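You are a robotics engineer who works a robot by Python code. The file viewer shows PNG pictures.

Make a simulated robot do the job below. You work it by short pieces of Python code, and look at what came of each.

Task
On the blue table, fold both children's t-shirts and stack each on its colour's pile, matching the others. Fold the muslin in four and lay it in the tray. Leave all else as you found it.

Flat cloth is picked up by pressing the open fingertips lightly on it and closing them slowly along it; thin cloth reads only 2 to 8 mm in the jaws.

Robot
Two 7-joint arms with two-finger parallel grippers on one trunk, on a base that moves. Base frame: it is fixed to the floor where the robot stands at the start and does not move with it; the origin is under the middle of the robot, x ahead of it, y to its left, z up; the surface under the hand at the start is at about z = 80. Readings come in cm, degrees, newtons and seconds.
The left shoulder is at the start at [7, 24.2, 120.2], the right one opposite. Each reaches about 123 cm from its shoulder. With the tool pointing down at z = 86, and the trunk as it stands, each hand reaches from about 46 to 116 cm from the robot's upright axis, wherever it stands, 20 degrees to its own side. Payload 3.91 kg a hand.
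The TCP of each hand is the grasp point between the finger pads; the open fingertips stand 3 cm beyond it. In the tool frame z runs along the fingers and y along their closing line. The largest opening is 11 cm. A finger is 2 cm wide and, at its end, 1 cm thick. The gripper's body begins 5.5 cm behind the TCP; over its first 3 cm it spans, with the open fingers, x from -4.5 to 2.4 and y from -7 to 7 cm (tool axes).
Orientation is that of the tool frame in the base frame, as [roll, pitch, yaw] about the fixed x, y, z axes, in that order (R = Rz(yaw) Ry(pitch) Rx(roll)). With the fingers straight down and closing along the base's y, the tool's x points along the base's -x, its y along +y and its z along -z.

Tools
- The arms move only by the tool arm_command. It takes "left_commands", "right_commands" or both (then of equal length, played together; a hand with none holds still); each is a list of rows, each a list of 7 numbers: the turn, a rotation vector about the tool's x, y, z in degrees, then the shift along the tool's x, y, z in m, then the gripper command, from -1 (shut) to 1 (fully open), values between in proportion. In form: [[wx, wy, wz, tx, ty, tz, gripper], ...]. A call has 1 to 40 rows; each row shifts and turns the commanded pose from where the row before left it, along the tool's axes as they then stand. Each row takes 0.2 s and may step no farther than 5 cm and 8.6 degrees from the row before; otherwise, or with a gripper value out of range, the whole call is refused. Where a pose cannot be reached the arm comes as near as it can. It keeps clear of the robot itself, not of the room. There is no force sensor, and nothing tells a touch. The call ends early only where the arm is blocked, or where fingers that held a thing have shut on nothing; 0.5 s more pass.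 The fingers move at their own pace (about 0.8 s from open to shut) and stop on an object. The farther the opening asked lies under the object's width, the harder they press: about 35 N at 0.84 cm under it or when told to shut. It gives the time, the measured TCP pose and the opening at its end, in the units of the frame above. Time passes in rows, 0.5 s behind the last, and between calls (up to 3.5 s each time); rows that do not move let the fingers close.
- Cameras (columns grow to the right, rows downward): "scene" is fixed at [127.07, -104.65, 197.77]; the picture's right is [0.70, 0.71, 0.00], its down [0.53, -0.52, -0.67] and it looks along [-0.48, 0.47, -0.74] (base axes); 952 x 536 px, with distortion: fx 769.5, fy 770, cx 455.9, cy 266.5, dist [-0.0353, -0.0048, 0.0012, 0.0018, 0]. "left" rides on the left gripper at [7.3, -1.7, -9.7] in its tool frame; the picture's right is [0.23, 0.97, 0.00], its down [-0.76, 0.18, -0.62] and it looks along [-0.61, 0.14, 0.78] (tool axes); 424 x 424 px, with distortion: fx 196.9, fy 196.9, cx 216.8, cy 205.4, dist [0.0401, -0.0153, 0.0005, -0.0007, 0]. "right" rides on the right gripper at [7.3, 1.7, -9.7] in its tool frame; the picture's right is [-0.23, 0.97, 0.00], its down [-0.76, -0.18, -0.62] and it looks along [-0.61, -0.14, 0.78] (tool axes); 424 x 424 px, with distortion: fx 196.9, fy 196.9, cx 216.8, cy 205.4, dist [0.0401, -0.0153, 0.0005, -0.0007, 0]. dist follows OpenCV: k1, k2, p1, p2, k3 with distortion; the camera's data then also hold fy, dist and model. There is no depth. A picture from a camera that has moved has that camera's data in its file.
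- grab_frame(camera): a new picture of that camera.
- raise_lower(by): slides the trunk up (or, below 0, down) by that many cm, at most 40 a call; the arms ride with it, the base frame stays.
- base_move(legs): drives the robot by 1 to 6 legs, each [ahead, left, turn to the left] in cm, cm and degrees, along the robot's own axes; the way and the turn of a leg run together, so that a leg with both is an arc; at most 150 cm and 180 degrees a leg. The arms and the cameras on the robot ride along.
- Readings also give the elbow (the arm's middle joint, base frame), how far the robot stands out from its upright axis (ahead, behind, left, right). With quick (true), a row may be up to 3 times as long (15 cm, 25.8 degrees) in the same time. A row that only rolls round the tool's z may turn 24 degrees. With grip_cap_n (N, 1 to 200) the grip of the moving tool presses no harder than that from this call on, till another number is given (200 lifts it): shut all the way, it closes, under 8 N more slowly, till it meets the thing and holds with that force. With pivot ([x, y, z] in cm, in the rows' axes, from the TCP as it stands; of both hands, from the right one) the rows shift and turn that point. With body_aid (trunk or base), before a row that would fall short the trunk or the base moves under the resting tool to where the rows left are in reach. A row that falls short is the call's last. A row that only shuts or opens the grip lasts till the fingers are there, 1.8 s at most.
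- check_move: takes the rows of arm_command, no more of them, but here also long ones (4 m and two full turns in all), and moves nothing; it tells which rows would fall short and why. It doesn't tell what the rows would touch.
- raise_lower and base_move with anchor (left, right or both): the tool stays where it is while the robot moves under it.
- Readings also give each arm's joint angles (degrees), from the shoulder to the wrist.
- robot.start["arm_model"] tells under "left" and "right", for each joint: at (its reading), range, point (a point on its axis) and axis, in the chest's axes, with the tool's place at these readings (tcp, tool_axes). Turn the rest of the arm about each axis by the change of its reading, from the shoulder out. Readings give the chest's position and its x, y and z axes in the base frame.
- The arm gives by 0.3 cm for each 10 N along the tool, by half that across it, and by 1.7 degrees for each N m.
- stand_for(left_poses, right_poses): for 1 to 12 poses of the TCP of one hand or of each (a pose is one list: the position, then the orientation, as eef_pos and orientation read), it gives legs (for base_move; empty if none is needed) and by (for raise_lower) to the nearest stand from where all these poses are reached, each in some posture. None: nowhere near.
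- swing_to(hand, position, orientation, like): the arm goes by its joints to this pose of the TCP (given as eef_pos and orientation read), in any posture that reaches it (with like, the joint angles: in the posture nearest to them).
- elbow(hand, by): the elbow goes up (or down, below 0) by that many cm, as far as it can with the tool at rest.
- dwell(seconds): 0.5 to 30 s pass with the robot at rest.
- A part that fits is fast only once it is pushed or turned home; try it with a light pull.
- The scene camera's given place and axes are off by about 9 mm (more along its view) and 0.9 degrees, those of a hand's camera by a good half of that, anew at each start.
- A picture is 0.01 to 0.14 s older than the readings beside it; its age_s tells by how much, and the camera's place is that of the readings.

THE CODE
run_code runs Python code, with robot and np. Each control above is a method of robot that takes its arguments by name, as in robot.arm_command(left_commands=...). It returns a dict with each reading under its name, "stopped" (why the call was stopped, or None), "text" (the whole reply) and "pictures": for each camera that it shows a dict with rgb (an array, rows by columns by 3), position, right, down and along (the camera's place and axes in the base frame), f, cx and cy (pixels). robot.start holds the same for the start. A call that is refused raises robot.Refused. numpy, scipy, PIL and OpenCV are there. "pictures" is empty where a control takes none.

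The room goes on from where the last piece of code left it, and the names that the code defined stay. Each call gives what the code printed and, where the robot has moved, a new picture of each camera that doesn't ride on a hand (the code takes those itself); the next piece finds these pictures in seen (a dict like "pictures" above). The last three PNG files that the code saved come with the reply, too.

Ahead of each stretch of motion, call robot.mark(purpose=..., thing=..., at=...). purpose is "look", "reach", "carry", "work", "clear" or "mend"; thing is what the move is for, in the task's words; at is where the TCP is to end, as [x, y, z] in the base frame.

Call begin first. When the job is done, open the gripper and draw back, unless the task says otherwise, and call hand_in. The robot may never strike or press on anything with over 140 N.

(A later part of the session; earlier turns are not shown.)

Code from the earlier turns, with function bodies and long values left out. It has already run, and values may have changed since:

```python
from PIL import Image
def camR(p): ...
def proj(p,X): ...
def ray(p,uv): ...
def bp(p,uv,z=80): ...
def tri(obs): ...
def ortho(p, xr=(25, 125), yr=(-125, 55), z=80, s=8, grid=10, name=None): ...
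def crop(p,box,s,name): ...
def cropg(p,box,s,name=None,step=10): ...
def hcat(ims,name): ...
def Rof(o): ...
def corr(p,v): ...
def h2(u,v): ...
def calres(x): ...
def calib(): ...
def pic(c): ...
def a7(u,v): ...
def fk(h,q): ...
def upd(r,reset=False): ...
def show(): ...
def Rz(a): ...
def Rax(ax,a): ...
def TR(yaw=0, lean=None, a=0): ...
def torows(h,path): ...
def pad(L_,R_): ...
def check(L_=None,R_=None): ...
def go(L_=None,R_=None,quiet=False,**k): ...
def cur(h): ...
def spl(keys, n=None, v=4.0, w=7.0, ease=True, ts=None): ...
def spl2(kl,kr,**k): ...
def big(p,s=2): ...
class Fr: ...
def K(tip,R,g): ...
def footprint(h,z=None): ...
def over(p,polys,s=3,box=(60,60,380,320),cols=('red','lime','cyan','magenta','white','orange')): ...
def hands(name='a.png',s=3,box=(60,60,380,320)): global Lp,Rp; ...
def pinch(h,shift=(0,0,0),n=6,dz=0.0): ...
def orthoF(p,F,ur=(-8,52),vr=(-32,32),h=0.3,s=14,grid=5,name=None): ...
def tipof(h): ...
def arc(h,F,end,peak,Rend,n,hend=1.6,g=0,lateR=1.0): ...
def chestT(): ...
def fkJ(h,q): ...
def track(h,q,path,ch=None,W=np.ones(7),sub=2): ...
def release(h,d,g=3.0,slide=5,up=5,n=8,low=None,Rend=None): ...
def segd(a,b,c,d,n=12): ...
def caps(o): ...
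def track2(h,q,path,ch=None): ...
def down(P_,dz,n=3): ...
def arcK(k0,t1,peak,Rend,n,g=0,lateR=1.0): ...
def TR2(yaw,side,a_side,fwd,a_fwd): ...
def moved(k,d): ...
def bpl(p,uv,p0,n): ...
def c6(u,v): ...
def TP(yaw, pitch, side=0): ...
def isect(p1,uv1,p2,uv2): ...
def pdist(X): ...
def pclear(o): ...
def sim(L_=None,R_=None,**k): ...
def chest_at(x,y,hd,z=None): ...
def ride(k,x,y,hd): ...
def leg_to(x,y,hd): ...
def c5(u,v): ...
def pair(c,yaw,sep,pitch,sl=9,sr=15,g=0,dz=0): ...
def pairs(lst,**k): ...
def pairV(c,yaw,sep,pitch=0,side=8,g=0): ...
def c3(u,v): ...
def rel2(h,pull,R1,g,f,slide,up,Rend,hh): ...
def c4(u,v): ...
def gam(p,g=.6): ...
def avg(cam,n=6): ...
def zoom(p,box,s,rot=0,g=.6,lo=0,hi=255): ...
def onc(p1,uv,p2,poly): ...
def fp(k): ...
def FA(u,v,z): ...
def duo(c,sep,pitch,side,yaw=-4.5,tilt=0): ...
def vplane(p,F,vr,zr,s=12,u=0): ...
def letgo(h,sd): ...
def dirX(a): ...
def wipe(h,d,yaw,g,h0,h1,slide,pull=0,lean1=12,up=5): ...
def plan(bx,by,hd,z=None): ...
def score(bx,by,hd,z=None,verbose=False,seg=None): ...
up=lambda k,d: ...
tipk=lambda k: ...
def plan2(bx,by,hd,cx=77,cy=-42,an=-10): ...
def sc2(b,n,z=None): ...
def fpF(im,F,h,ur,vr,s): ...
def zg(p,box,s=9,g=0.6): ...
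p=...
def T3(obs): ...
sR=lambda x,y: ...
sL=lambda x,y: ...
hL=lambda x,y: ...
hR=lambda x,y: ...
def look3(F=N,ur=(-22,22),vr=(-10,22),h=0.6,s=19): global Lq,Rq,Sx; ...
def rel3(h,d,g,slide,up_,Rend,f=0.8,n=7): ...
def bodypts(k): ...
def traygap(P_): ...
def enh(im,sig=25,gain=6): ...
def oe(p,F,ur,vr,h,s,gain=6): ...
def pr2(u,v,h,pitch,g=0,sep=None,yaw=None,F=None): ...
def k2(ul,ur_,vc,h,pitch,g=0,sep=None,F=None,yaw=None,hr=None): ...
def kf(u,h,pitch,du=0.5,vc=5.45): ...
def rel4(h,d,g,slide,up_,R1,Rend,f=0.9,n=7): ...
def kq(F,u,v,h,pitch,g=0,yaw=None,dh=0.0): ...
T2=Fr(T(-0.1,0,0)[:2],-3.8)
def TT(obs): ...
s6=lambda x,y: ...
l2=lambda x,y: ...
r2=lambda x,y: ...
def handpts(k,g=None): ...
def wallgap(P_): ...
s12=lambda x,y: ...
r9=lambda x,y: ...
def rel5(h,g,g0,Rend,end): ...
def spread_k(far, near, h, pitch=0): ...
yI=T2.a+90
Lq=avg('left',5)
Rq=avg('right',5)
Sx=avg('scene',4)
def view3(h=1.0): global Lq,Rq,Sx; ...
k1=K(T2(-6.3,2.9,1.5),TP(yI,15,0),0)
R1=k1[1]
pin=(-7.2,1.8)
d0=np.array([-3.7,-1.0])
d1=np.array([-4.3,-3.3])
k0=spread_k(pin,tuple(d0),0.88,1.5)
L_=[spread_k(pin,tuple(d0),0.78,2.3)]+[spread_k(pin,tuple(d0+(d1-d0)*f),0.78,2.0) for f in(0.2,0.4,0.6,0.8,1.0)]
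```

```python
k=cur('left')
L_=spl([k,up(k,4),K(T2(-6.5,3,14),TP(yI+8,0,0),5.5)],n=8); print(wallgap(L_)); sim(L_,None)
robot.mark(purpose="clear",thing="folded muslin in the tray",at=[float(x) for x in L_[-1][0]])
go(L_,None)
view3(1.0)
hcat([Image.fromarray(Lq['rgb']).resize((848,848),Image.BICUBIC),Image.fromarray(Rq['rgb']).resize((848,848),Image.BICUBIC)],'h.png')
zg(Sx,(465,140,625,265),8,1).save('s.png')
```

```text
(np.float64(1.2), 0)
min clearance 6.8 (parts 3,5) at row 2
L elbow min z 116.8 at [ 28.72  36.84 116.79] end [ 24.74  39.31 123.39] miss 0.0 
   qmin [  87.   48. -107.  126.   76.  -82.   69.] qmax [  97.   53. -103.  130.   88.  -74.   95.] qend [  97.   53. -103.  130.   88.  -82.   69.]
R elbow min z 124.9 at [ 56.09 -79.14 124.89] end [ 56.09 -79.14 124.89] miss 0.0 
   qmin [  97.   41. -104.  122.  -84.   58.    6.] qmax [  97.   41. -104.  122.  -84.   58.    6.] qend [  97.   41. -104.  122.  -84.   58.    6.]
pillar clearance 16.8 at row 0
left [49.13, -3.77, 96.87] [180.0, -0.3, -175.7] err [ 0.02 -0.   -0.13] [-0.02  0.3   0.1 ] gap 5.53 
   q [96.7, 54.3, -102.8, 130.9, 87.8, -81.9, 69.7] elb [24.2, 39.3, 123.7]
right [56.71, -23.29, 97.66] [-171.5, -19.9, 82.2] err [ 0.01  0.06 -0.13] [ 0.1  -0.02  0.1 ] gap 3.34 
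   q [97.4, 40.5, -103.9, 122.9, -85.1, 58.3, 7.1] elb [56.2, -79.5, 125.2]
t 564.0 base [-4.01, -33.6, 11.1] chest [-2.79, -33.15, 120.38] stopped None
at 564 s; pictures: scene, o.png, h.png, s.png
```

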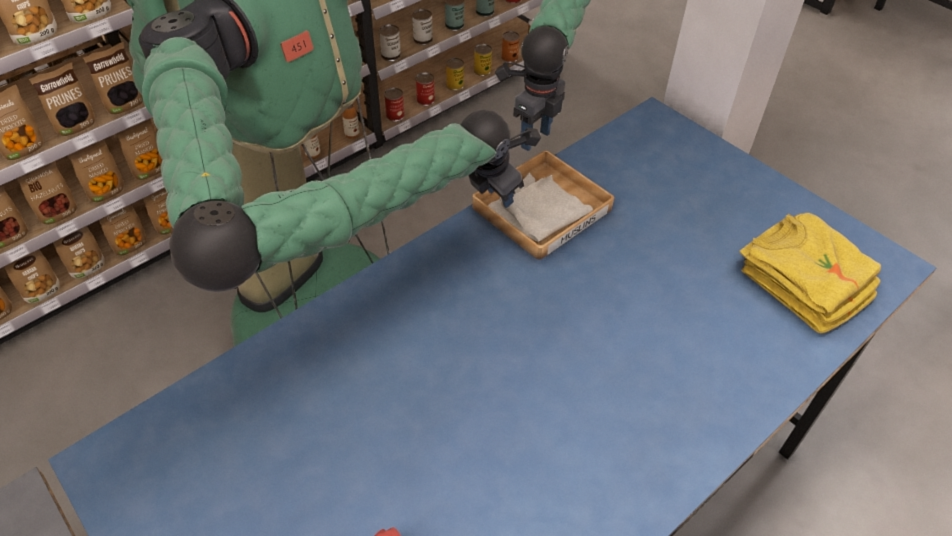

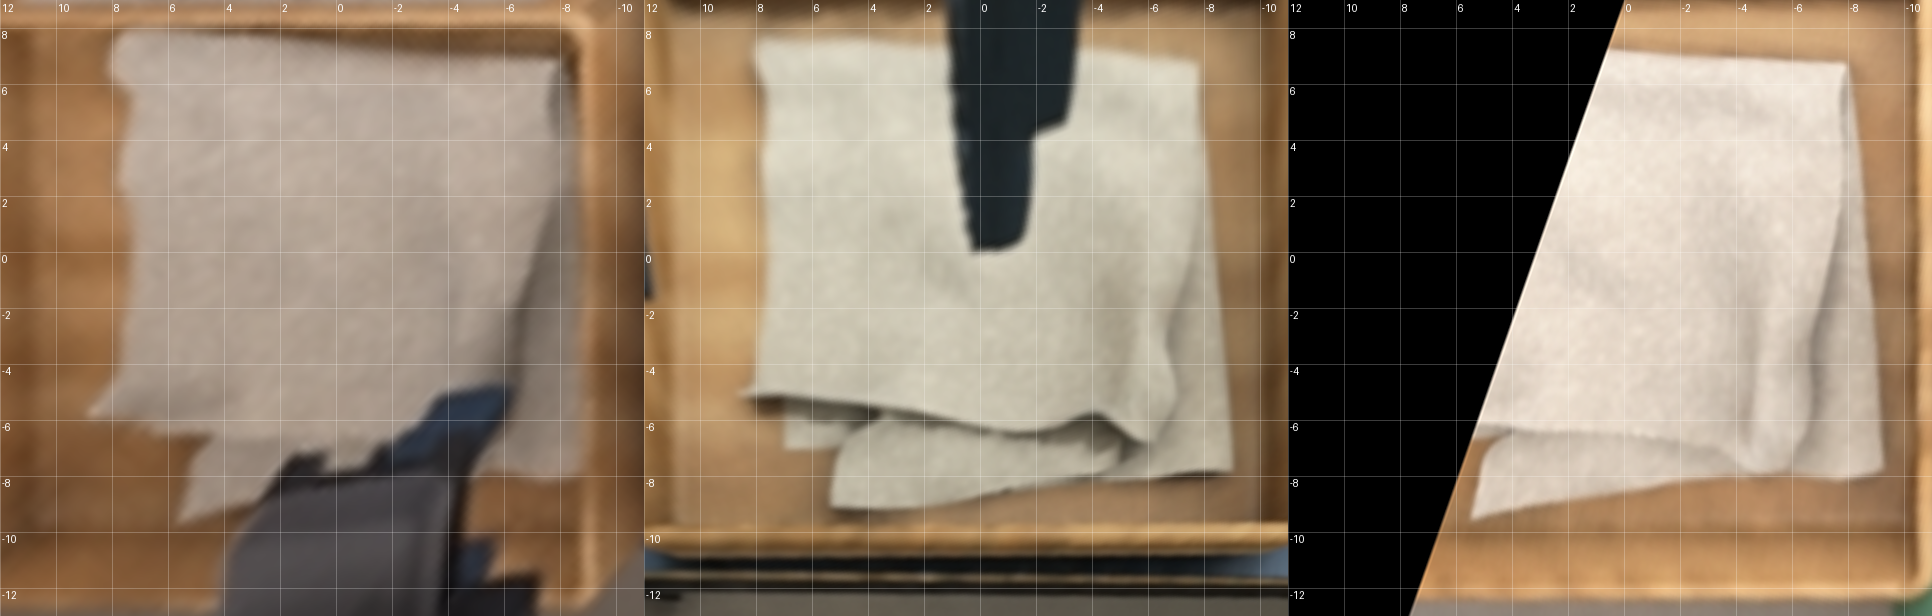

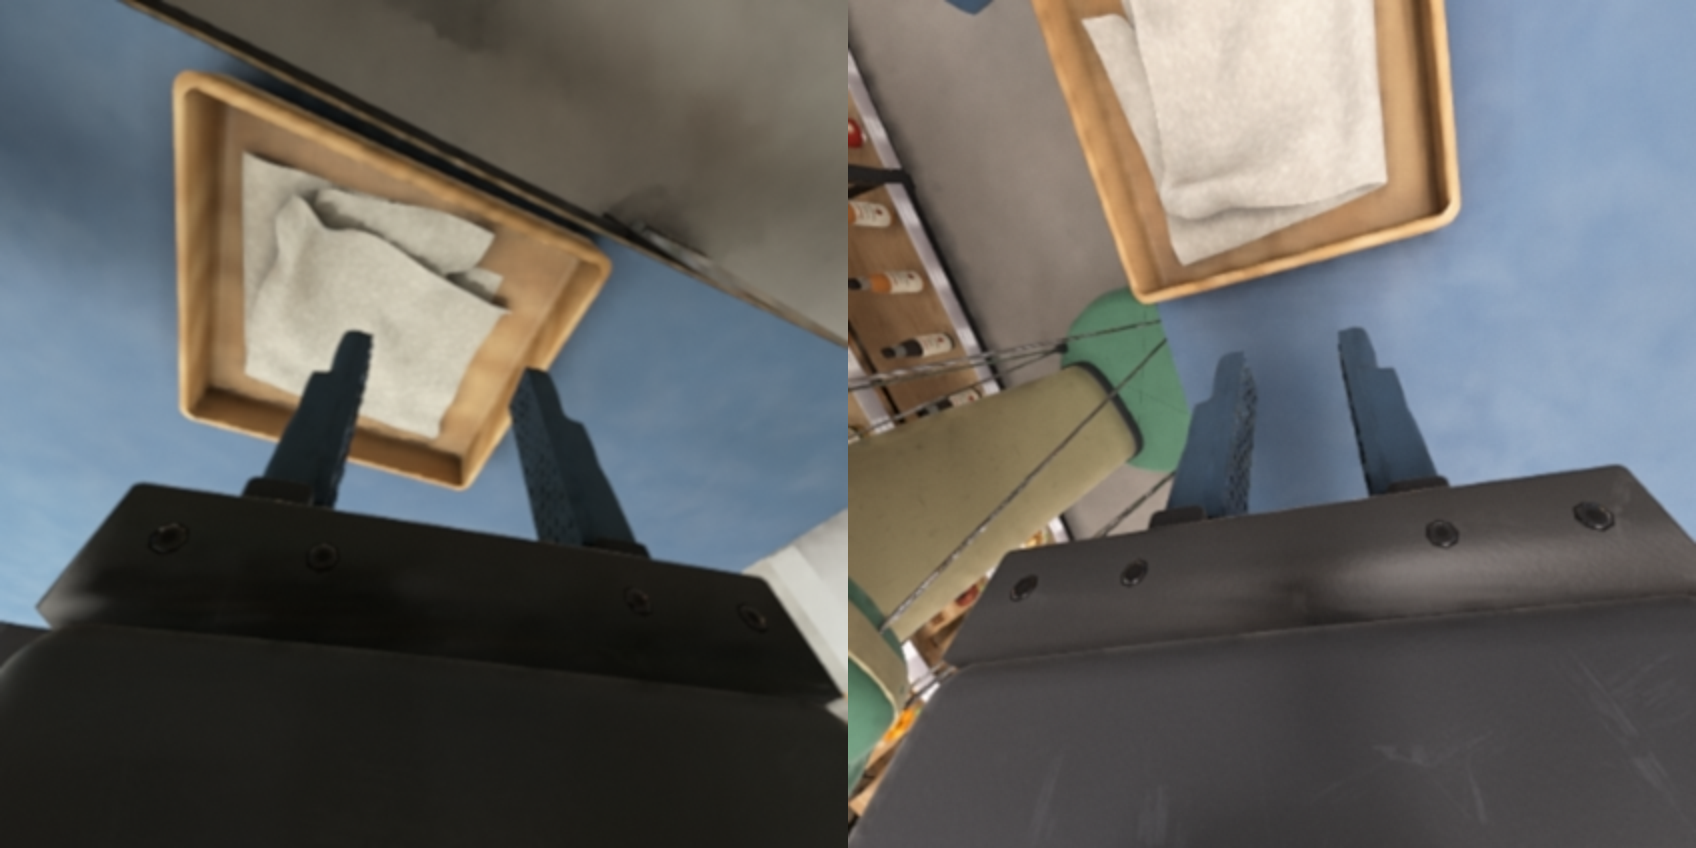

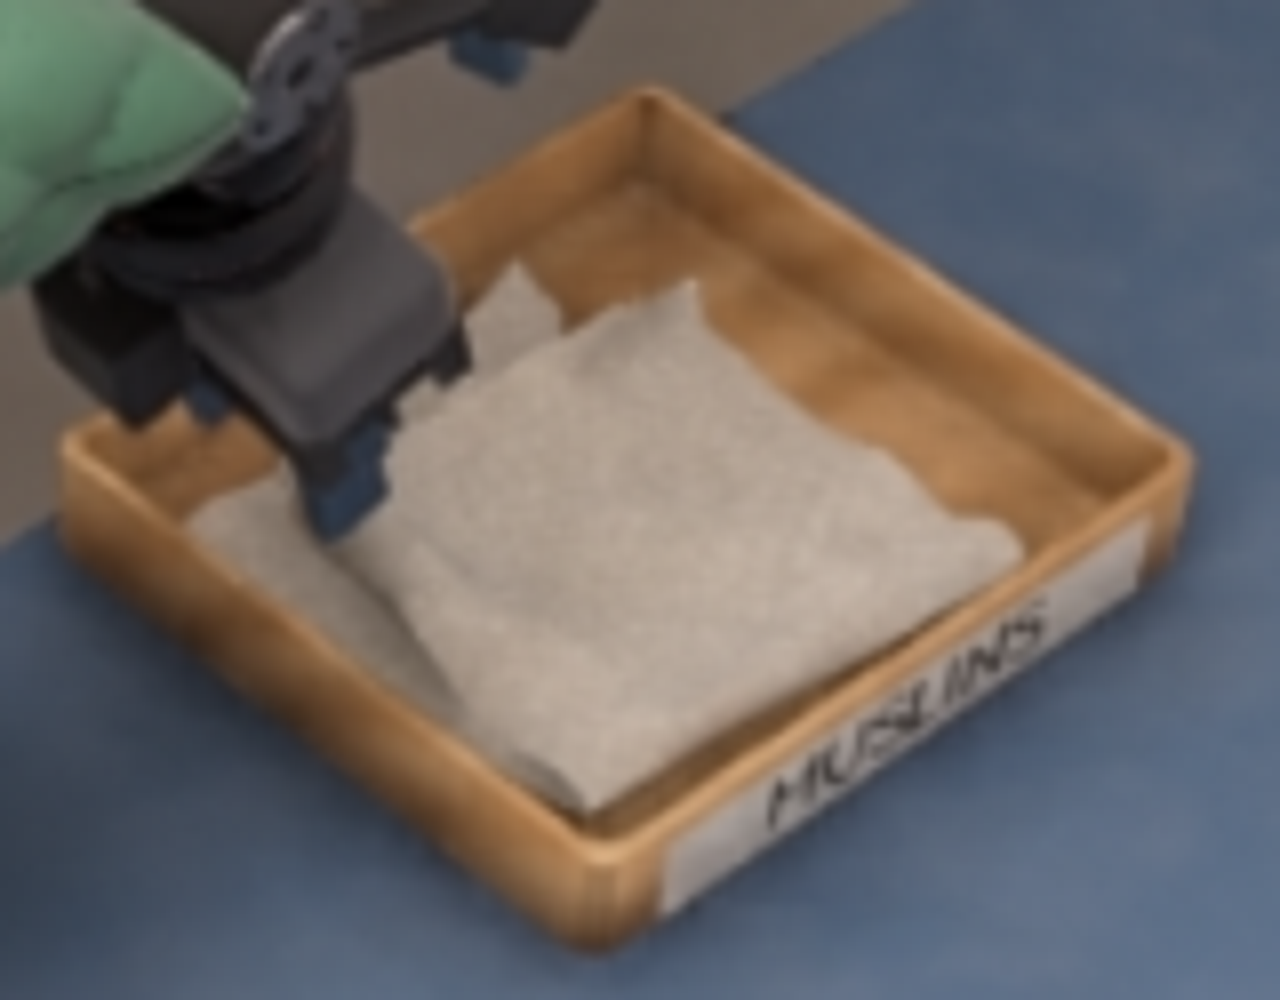

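```python
import inspect
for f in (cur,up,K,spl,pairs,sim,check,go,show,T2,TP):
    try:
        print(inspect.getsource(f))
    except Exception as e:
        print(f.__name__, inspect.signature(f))
print(cur('left')); print(cur('right'))
p=robot.grab_frame(camera='scene')
from PIL import Image
Image.fromarray(p['pictures']['scene']['rgb']).resize((1904,1072),Image.LANCZOS).save('now.png')
```

```text
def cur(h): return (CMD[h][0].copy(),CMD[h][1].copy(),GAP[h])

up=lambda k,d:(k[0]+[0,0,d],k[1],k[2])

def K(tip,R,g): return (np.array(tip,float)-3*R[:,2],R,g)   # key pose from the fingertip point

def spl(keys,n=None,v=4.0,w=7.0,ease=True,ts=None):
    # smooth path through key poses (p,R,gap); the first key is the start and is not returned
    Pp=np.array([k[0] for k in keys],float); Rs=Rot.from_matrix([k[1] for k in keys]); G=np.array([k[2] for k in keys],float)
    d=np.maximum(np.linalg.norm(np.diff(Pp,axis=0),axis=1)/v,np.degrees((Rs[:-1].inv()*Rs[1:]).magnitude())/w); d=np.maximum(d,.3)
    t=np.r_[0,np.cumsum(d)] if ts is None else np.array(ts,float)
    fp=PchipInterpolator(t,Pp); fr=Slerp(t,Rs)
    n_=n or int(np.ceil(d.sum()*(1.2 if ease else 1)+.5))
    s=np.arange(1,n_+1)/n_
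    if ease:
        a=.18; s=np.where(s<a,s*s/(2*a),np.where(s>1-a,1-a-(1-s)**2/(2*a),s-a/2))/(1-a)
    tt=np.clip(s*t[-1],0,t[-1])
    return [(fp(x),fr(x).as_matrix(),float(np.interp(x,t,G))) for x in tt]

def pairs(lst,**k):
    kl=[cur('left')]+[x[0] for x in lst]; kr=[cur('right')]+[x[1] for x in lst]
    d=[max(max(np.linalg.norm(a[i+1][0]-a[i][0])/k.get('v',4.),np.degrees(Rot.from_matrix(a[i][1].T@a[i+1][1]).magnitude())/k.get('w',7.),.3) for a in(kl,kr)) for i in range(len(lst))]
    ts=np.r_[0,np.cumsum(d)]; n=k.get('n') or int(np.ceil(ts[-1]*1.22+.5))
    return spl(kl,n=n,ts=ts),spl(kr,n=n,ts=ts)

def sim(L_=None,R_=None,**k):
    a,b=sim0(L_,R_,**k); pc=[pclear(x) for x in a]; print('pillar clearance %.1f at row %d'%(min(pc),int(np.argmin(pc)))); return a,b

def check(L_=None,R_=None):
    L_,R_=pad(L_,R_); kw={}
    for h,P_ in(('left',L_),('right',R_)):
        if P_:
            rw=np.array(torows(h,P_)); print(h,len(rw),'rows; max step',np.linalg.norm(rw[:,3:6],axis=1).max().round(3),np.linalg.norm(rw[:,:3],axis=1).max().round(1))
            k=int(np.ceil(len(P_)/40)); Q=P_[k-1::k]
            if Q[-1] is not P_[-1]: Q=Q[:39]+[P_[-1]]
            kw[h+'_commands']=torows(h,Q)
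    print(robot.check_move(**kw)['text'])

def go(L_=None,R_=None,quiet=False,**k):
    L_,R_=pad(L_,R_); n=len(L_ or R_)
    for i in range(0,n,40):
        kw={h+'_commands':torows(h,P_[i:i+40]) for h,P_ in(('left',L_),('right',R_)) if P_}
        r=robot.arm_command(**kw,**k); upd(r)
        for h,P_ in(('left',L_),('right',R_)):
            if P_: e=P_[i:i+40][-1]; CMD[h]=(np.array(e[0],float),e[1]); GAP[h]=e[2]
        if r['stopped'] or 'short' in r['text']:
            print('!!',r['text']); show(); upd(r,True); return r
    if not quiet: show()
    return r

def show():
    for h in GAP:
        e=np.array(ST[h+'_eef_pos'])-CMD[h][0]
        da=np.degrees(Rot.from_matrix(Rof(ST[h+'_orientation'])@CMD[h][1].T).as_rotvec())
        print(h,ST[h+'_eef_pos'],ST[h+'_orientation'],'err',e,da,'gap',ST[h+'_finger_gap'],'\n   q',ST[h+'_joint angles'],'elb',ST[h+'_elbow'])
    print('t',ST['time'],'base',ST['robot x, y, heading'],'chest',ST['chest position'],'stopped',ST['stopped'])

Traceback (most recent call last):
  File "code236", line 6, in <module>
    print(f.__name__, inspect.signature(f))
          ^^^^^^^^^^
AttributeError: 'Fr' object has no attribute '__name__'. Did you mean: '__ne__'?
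at 564 s; pictures: none, as the robot has not moved
```

```python
print(cur('left')); print(cur('right'))
kl=cur('left'); kr=cur('right')
KL=(kl[0]+np.array([-1.0,0,12]),kl[1],11.0)
KR=(kr[0]+np.array([-1.0,-3,11]),kr[1],11.0)
L,R=pairs([(KL,KR)])
sim(L,R); check(L,R)
p=robot.grab_frame(camera='scene')
from PIL import Image
Image.fromarray(p['pictures']['scene']['rgb']).resize((1904,1072),Image.LANCZOS).save('now.png')
```

```text
(array([49.11, -3.77, 97.  ]), array([[-1.  , -0.07, -0.  ],
       [-0.07,  1.  ,  0.  ],
       [ 0.  ,  0.  , -1.  ]]), 5.5)
(array([ 56.7 , -23.35,  97.79]), array([[ 0.13,  0.99, -0.1 ],
       [ 0.93, -0.09,  0.35],
       [ 0.34, -0.14, -0.93]]), 3.4)
min clearance 10.1 (parts 3,4) at row 0
L elbow min z 124.0 at [ 24.57  39.46 123.97] end [ 23.19  39.63 128.56] miss 0.0 
   qmin [  98.   54. -102.  130.   89.  -89.   69.] qmax [105.  54. -97. 131. 100. -83.  69.] qend [105.  54. -97. 130. 100. -89.  69.]
R elbow min z 125.7 at [ 55.79 -79.66 125.74] end [ 53.4  -82.8  130.06] miss 0.0 
   qmin [  98.   41. -103.  122.  -83.   59.    4.] qmax [104.  45. -99. 124. -74.  65.   5.] qend [104.  45. -99. 124. -74.  65.   4.]
pillar clearance 19.8 at row 0
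left 5 rows; max step 0.029 0.0
right 5 rows; max step 0.028 0.0
every row is in reach
at 564 s; pictures: scene, now.png
```

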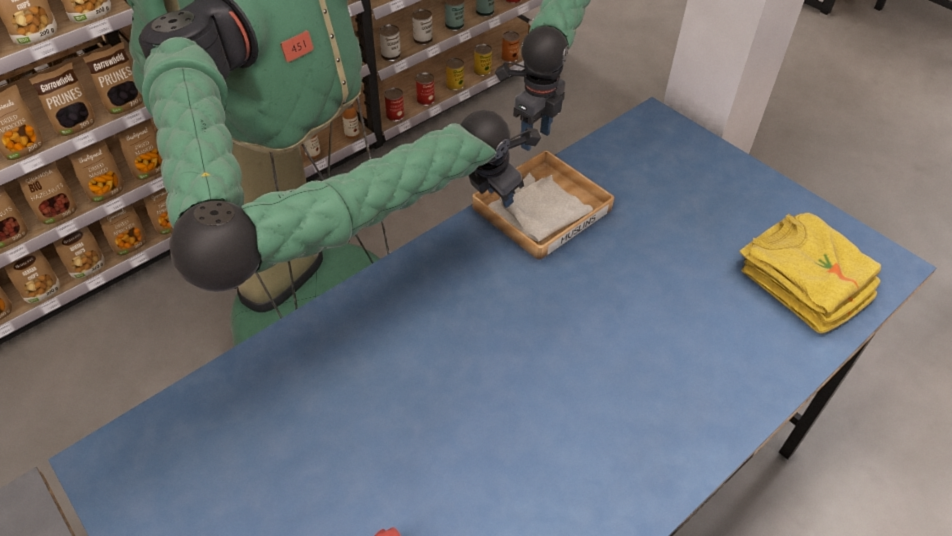

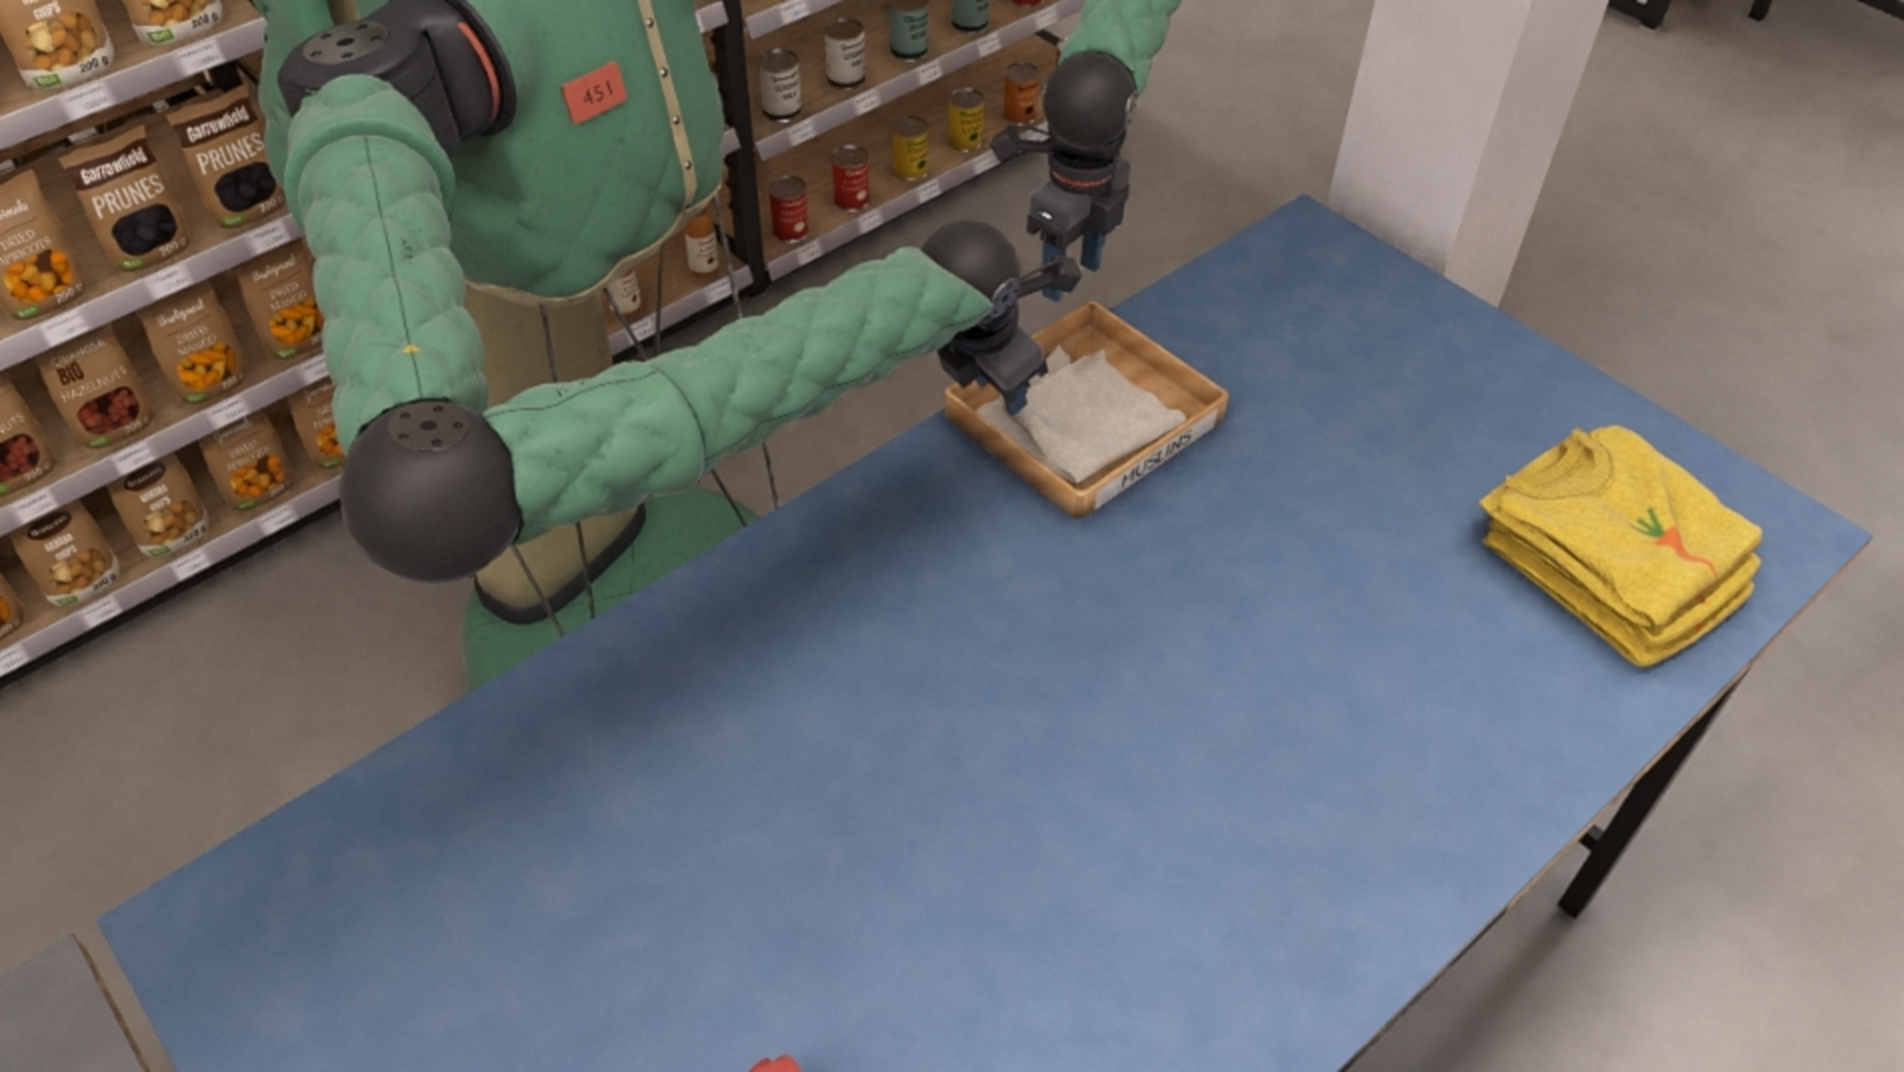

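```python
KL=(kl[0]+np.array([-1.0,0,10]),kl[1],11.0)
KR=(kr[0]+np.array([-2.0,-7,10]),kr[1],11.0)
L,R=pairs([(KL,KR)])
sim(L,R); check(L,R)
robot.mark(purpose='clear',thing='muslin in the tray',at=[float(x) for x in KR[0]])
r=go(L,R)
ims=[]
for c in ('left','right'):
    p=robot.grab_frame(camera=c)['pictures'][c]
    ims.append(np.array(Image.fromarray(p['rgb']).resize((848,848),Image.LANCZOS)))
Image.fromarray(np.hstack(ims)).save('hands.png')
p=robot.grab_frame(camera='scene')['pictures']['scene']
Image.fromarray(p['rgb'][120:360,440:920]).resize((1680,840),Image.LANCZOS).save('final.png')
```

```text
min clearance 10.4 (parts 3,4) at row 0
L elbow min z 123.9 at [ 24.6   39.46 123.85] end [ 23.35  39.7  127.68] miss 0.0 
   qmin [  97.   54. -102.  130.   89.  -87.   69.] qmax [103.  54. -98. 131.  98. -83.  69.] qend [103.  54. -98. 131.  98. -87.  69.]
R elbow min z 125.7 at [ 55.54 -80.18 125.66] end [ 51.04 -86.66 129.19] miss 0.0 
   qmin [  98.   42. -103.  123.  -83.   59.    2.] qmax [ 104.   50. -100.  128.  -75.   65.    5.] qend [ 104.   50. -100.  128.  -75.   65.    2.]
pillar clearance 19.7 at row 0
left 5 rows; max step 0.025 0.0
right 5 rows; max step 0.03 0.0
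every row is in reach
left [48.1, -3.75, 106.85] [180.0, 0.0, -175.7] err [-0.01  0.02 -0.15] [-0.  -0.   0.1] gap 11.0 
   q [104.5, 55.4, -98.2, 132.0, 98.1, -87.3, 69.1] elb [22.5, 39.6, 128.2]
right [54.63, -30.32, 107.66] [-171.6, -20.0, 82.1] err [-0.07  0.03 -0.13] [ 0.19 -0.13 -0.04] gap 11.0 
   q [104.3, 49.7, -99.0, 129.0, -75.6, 65.0, 4.0] elb [51.1, -87.1, 129.0]
t 566.1 base [-4.01, -33.6, 11.1] chest [-2.87, -33.24, 120.16] stopped None
at 566 s; pictures: scene, hands.png, final.png
```

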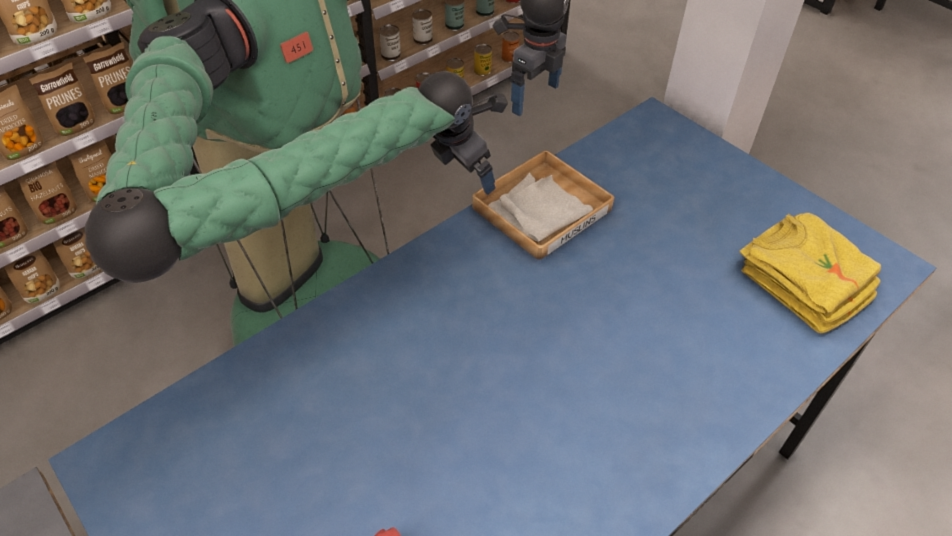

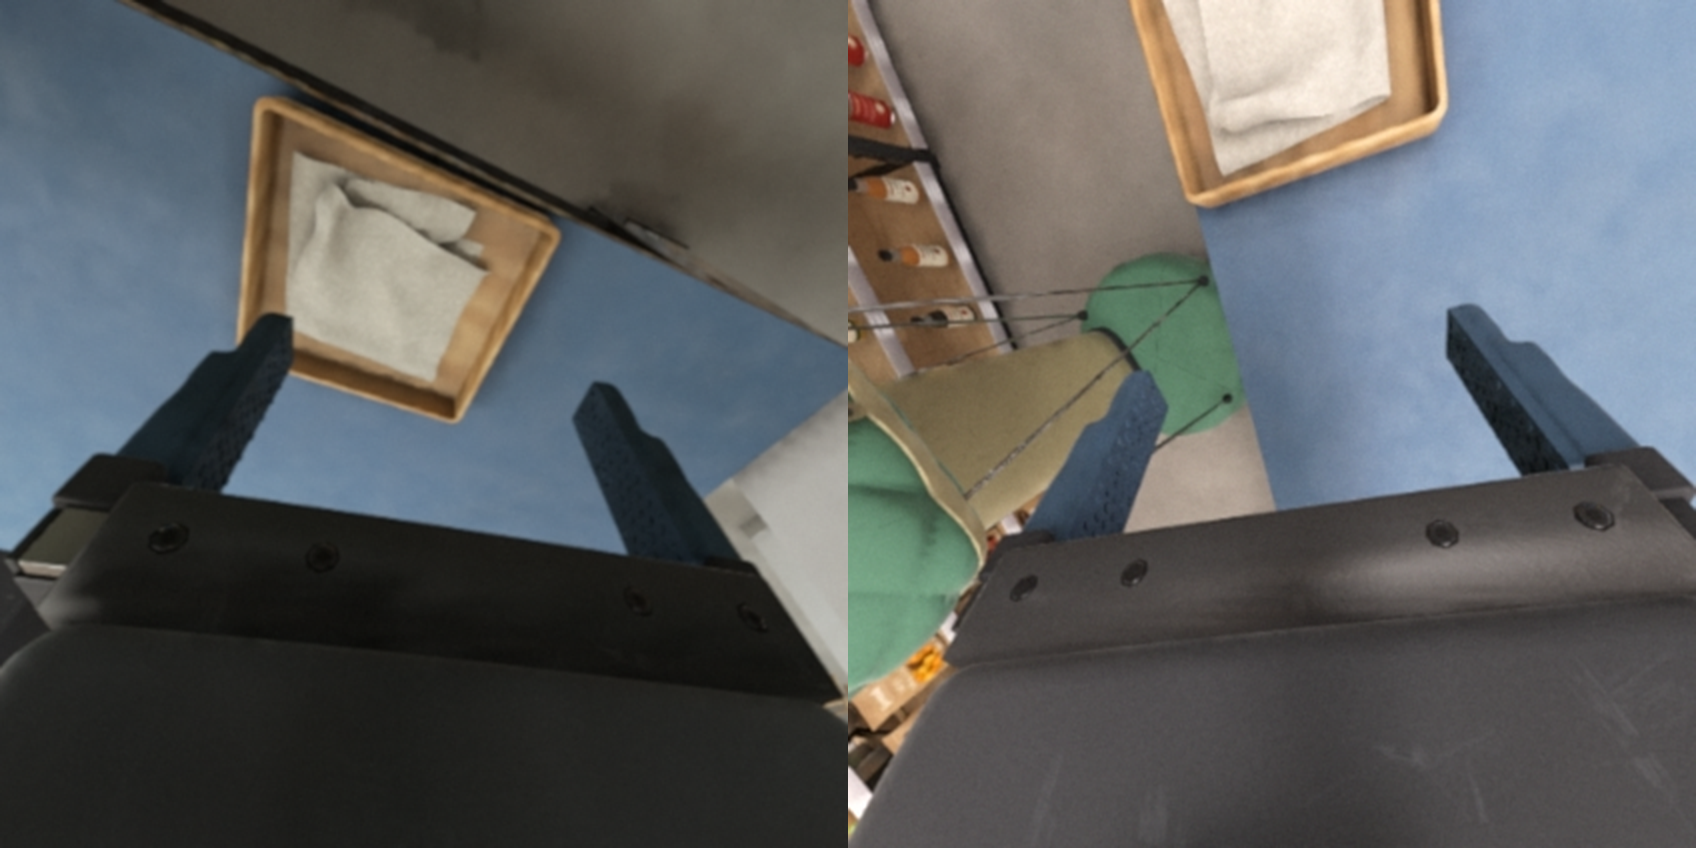

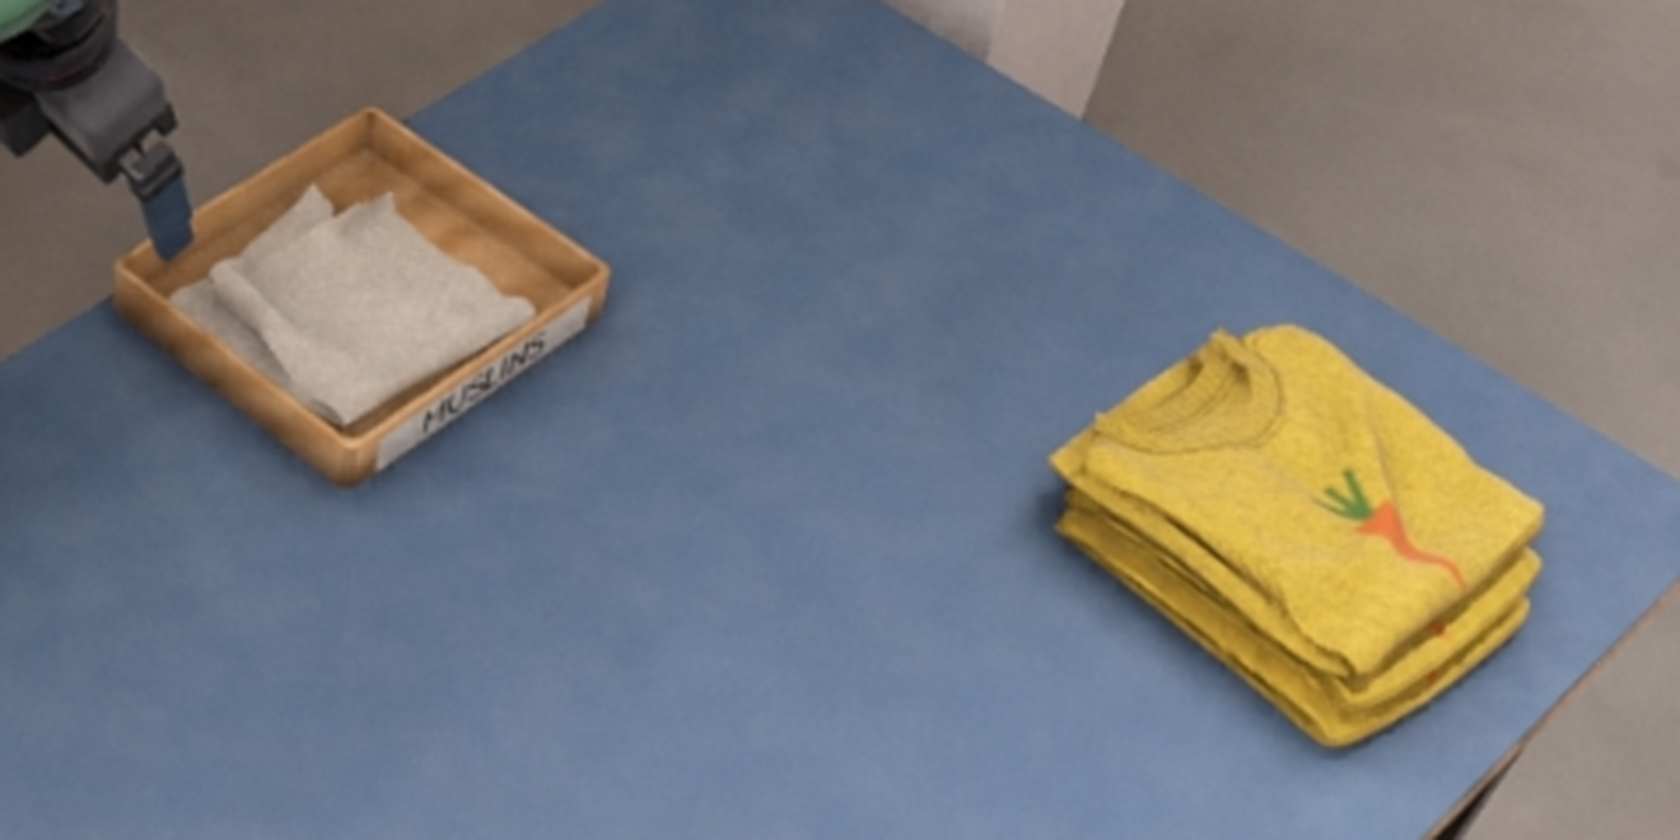

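Request:
hand_in()

```text
Handed in.
```

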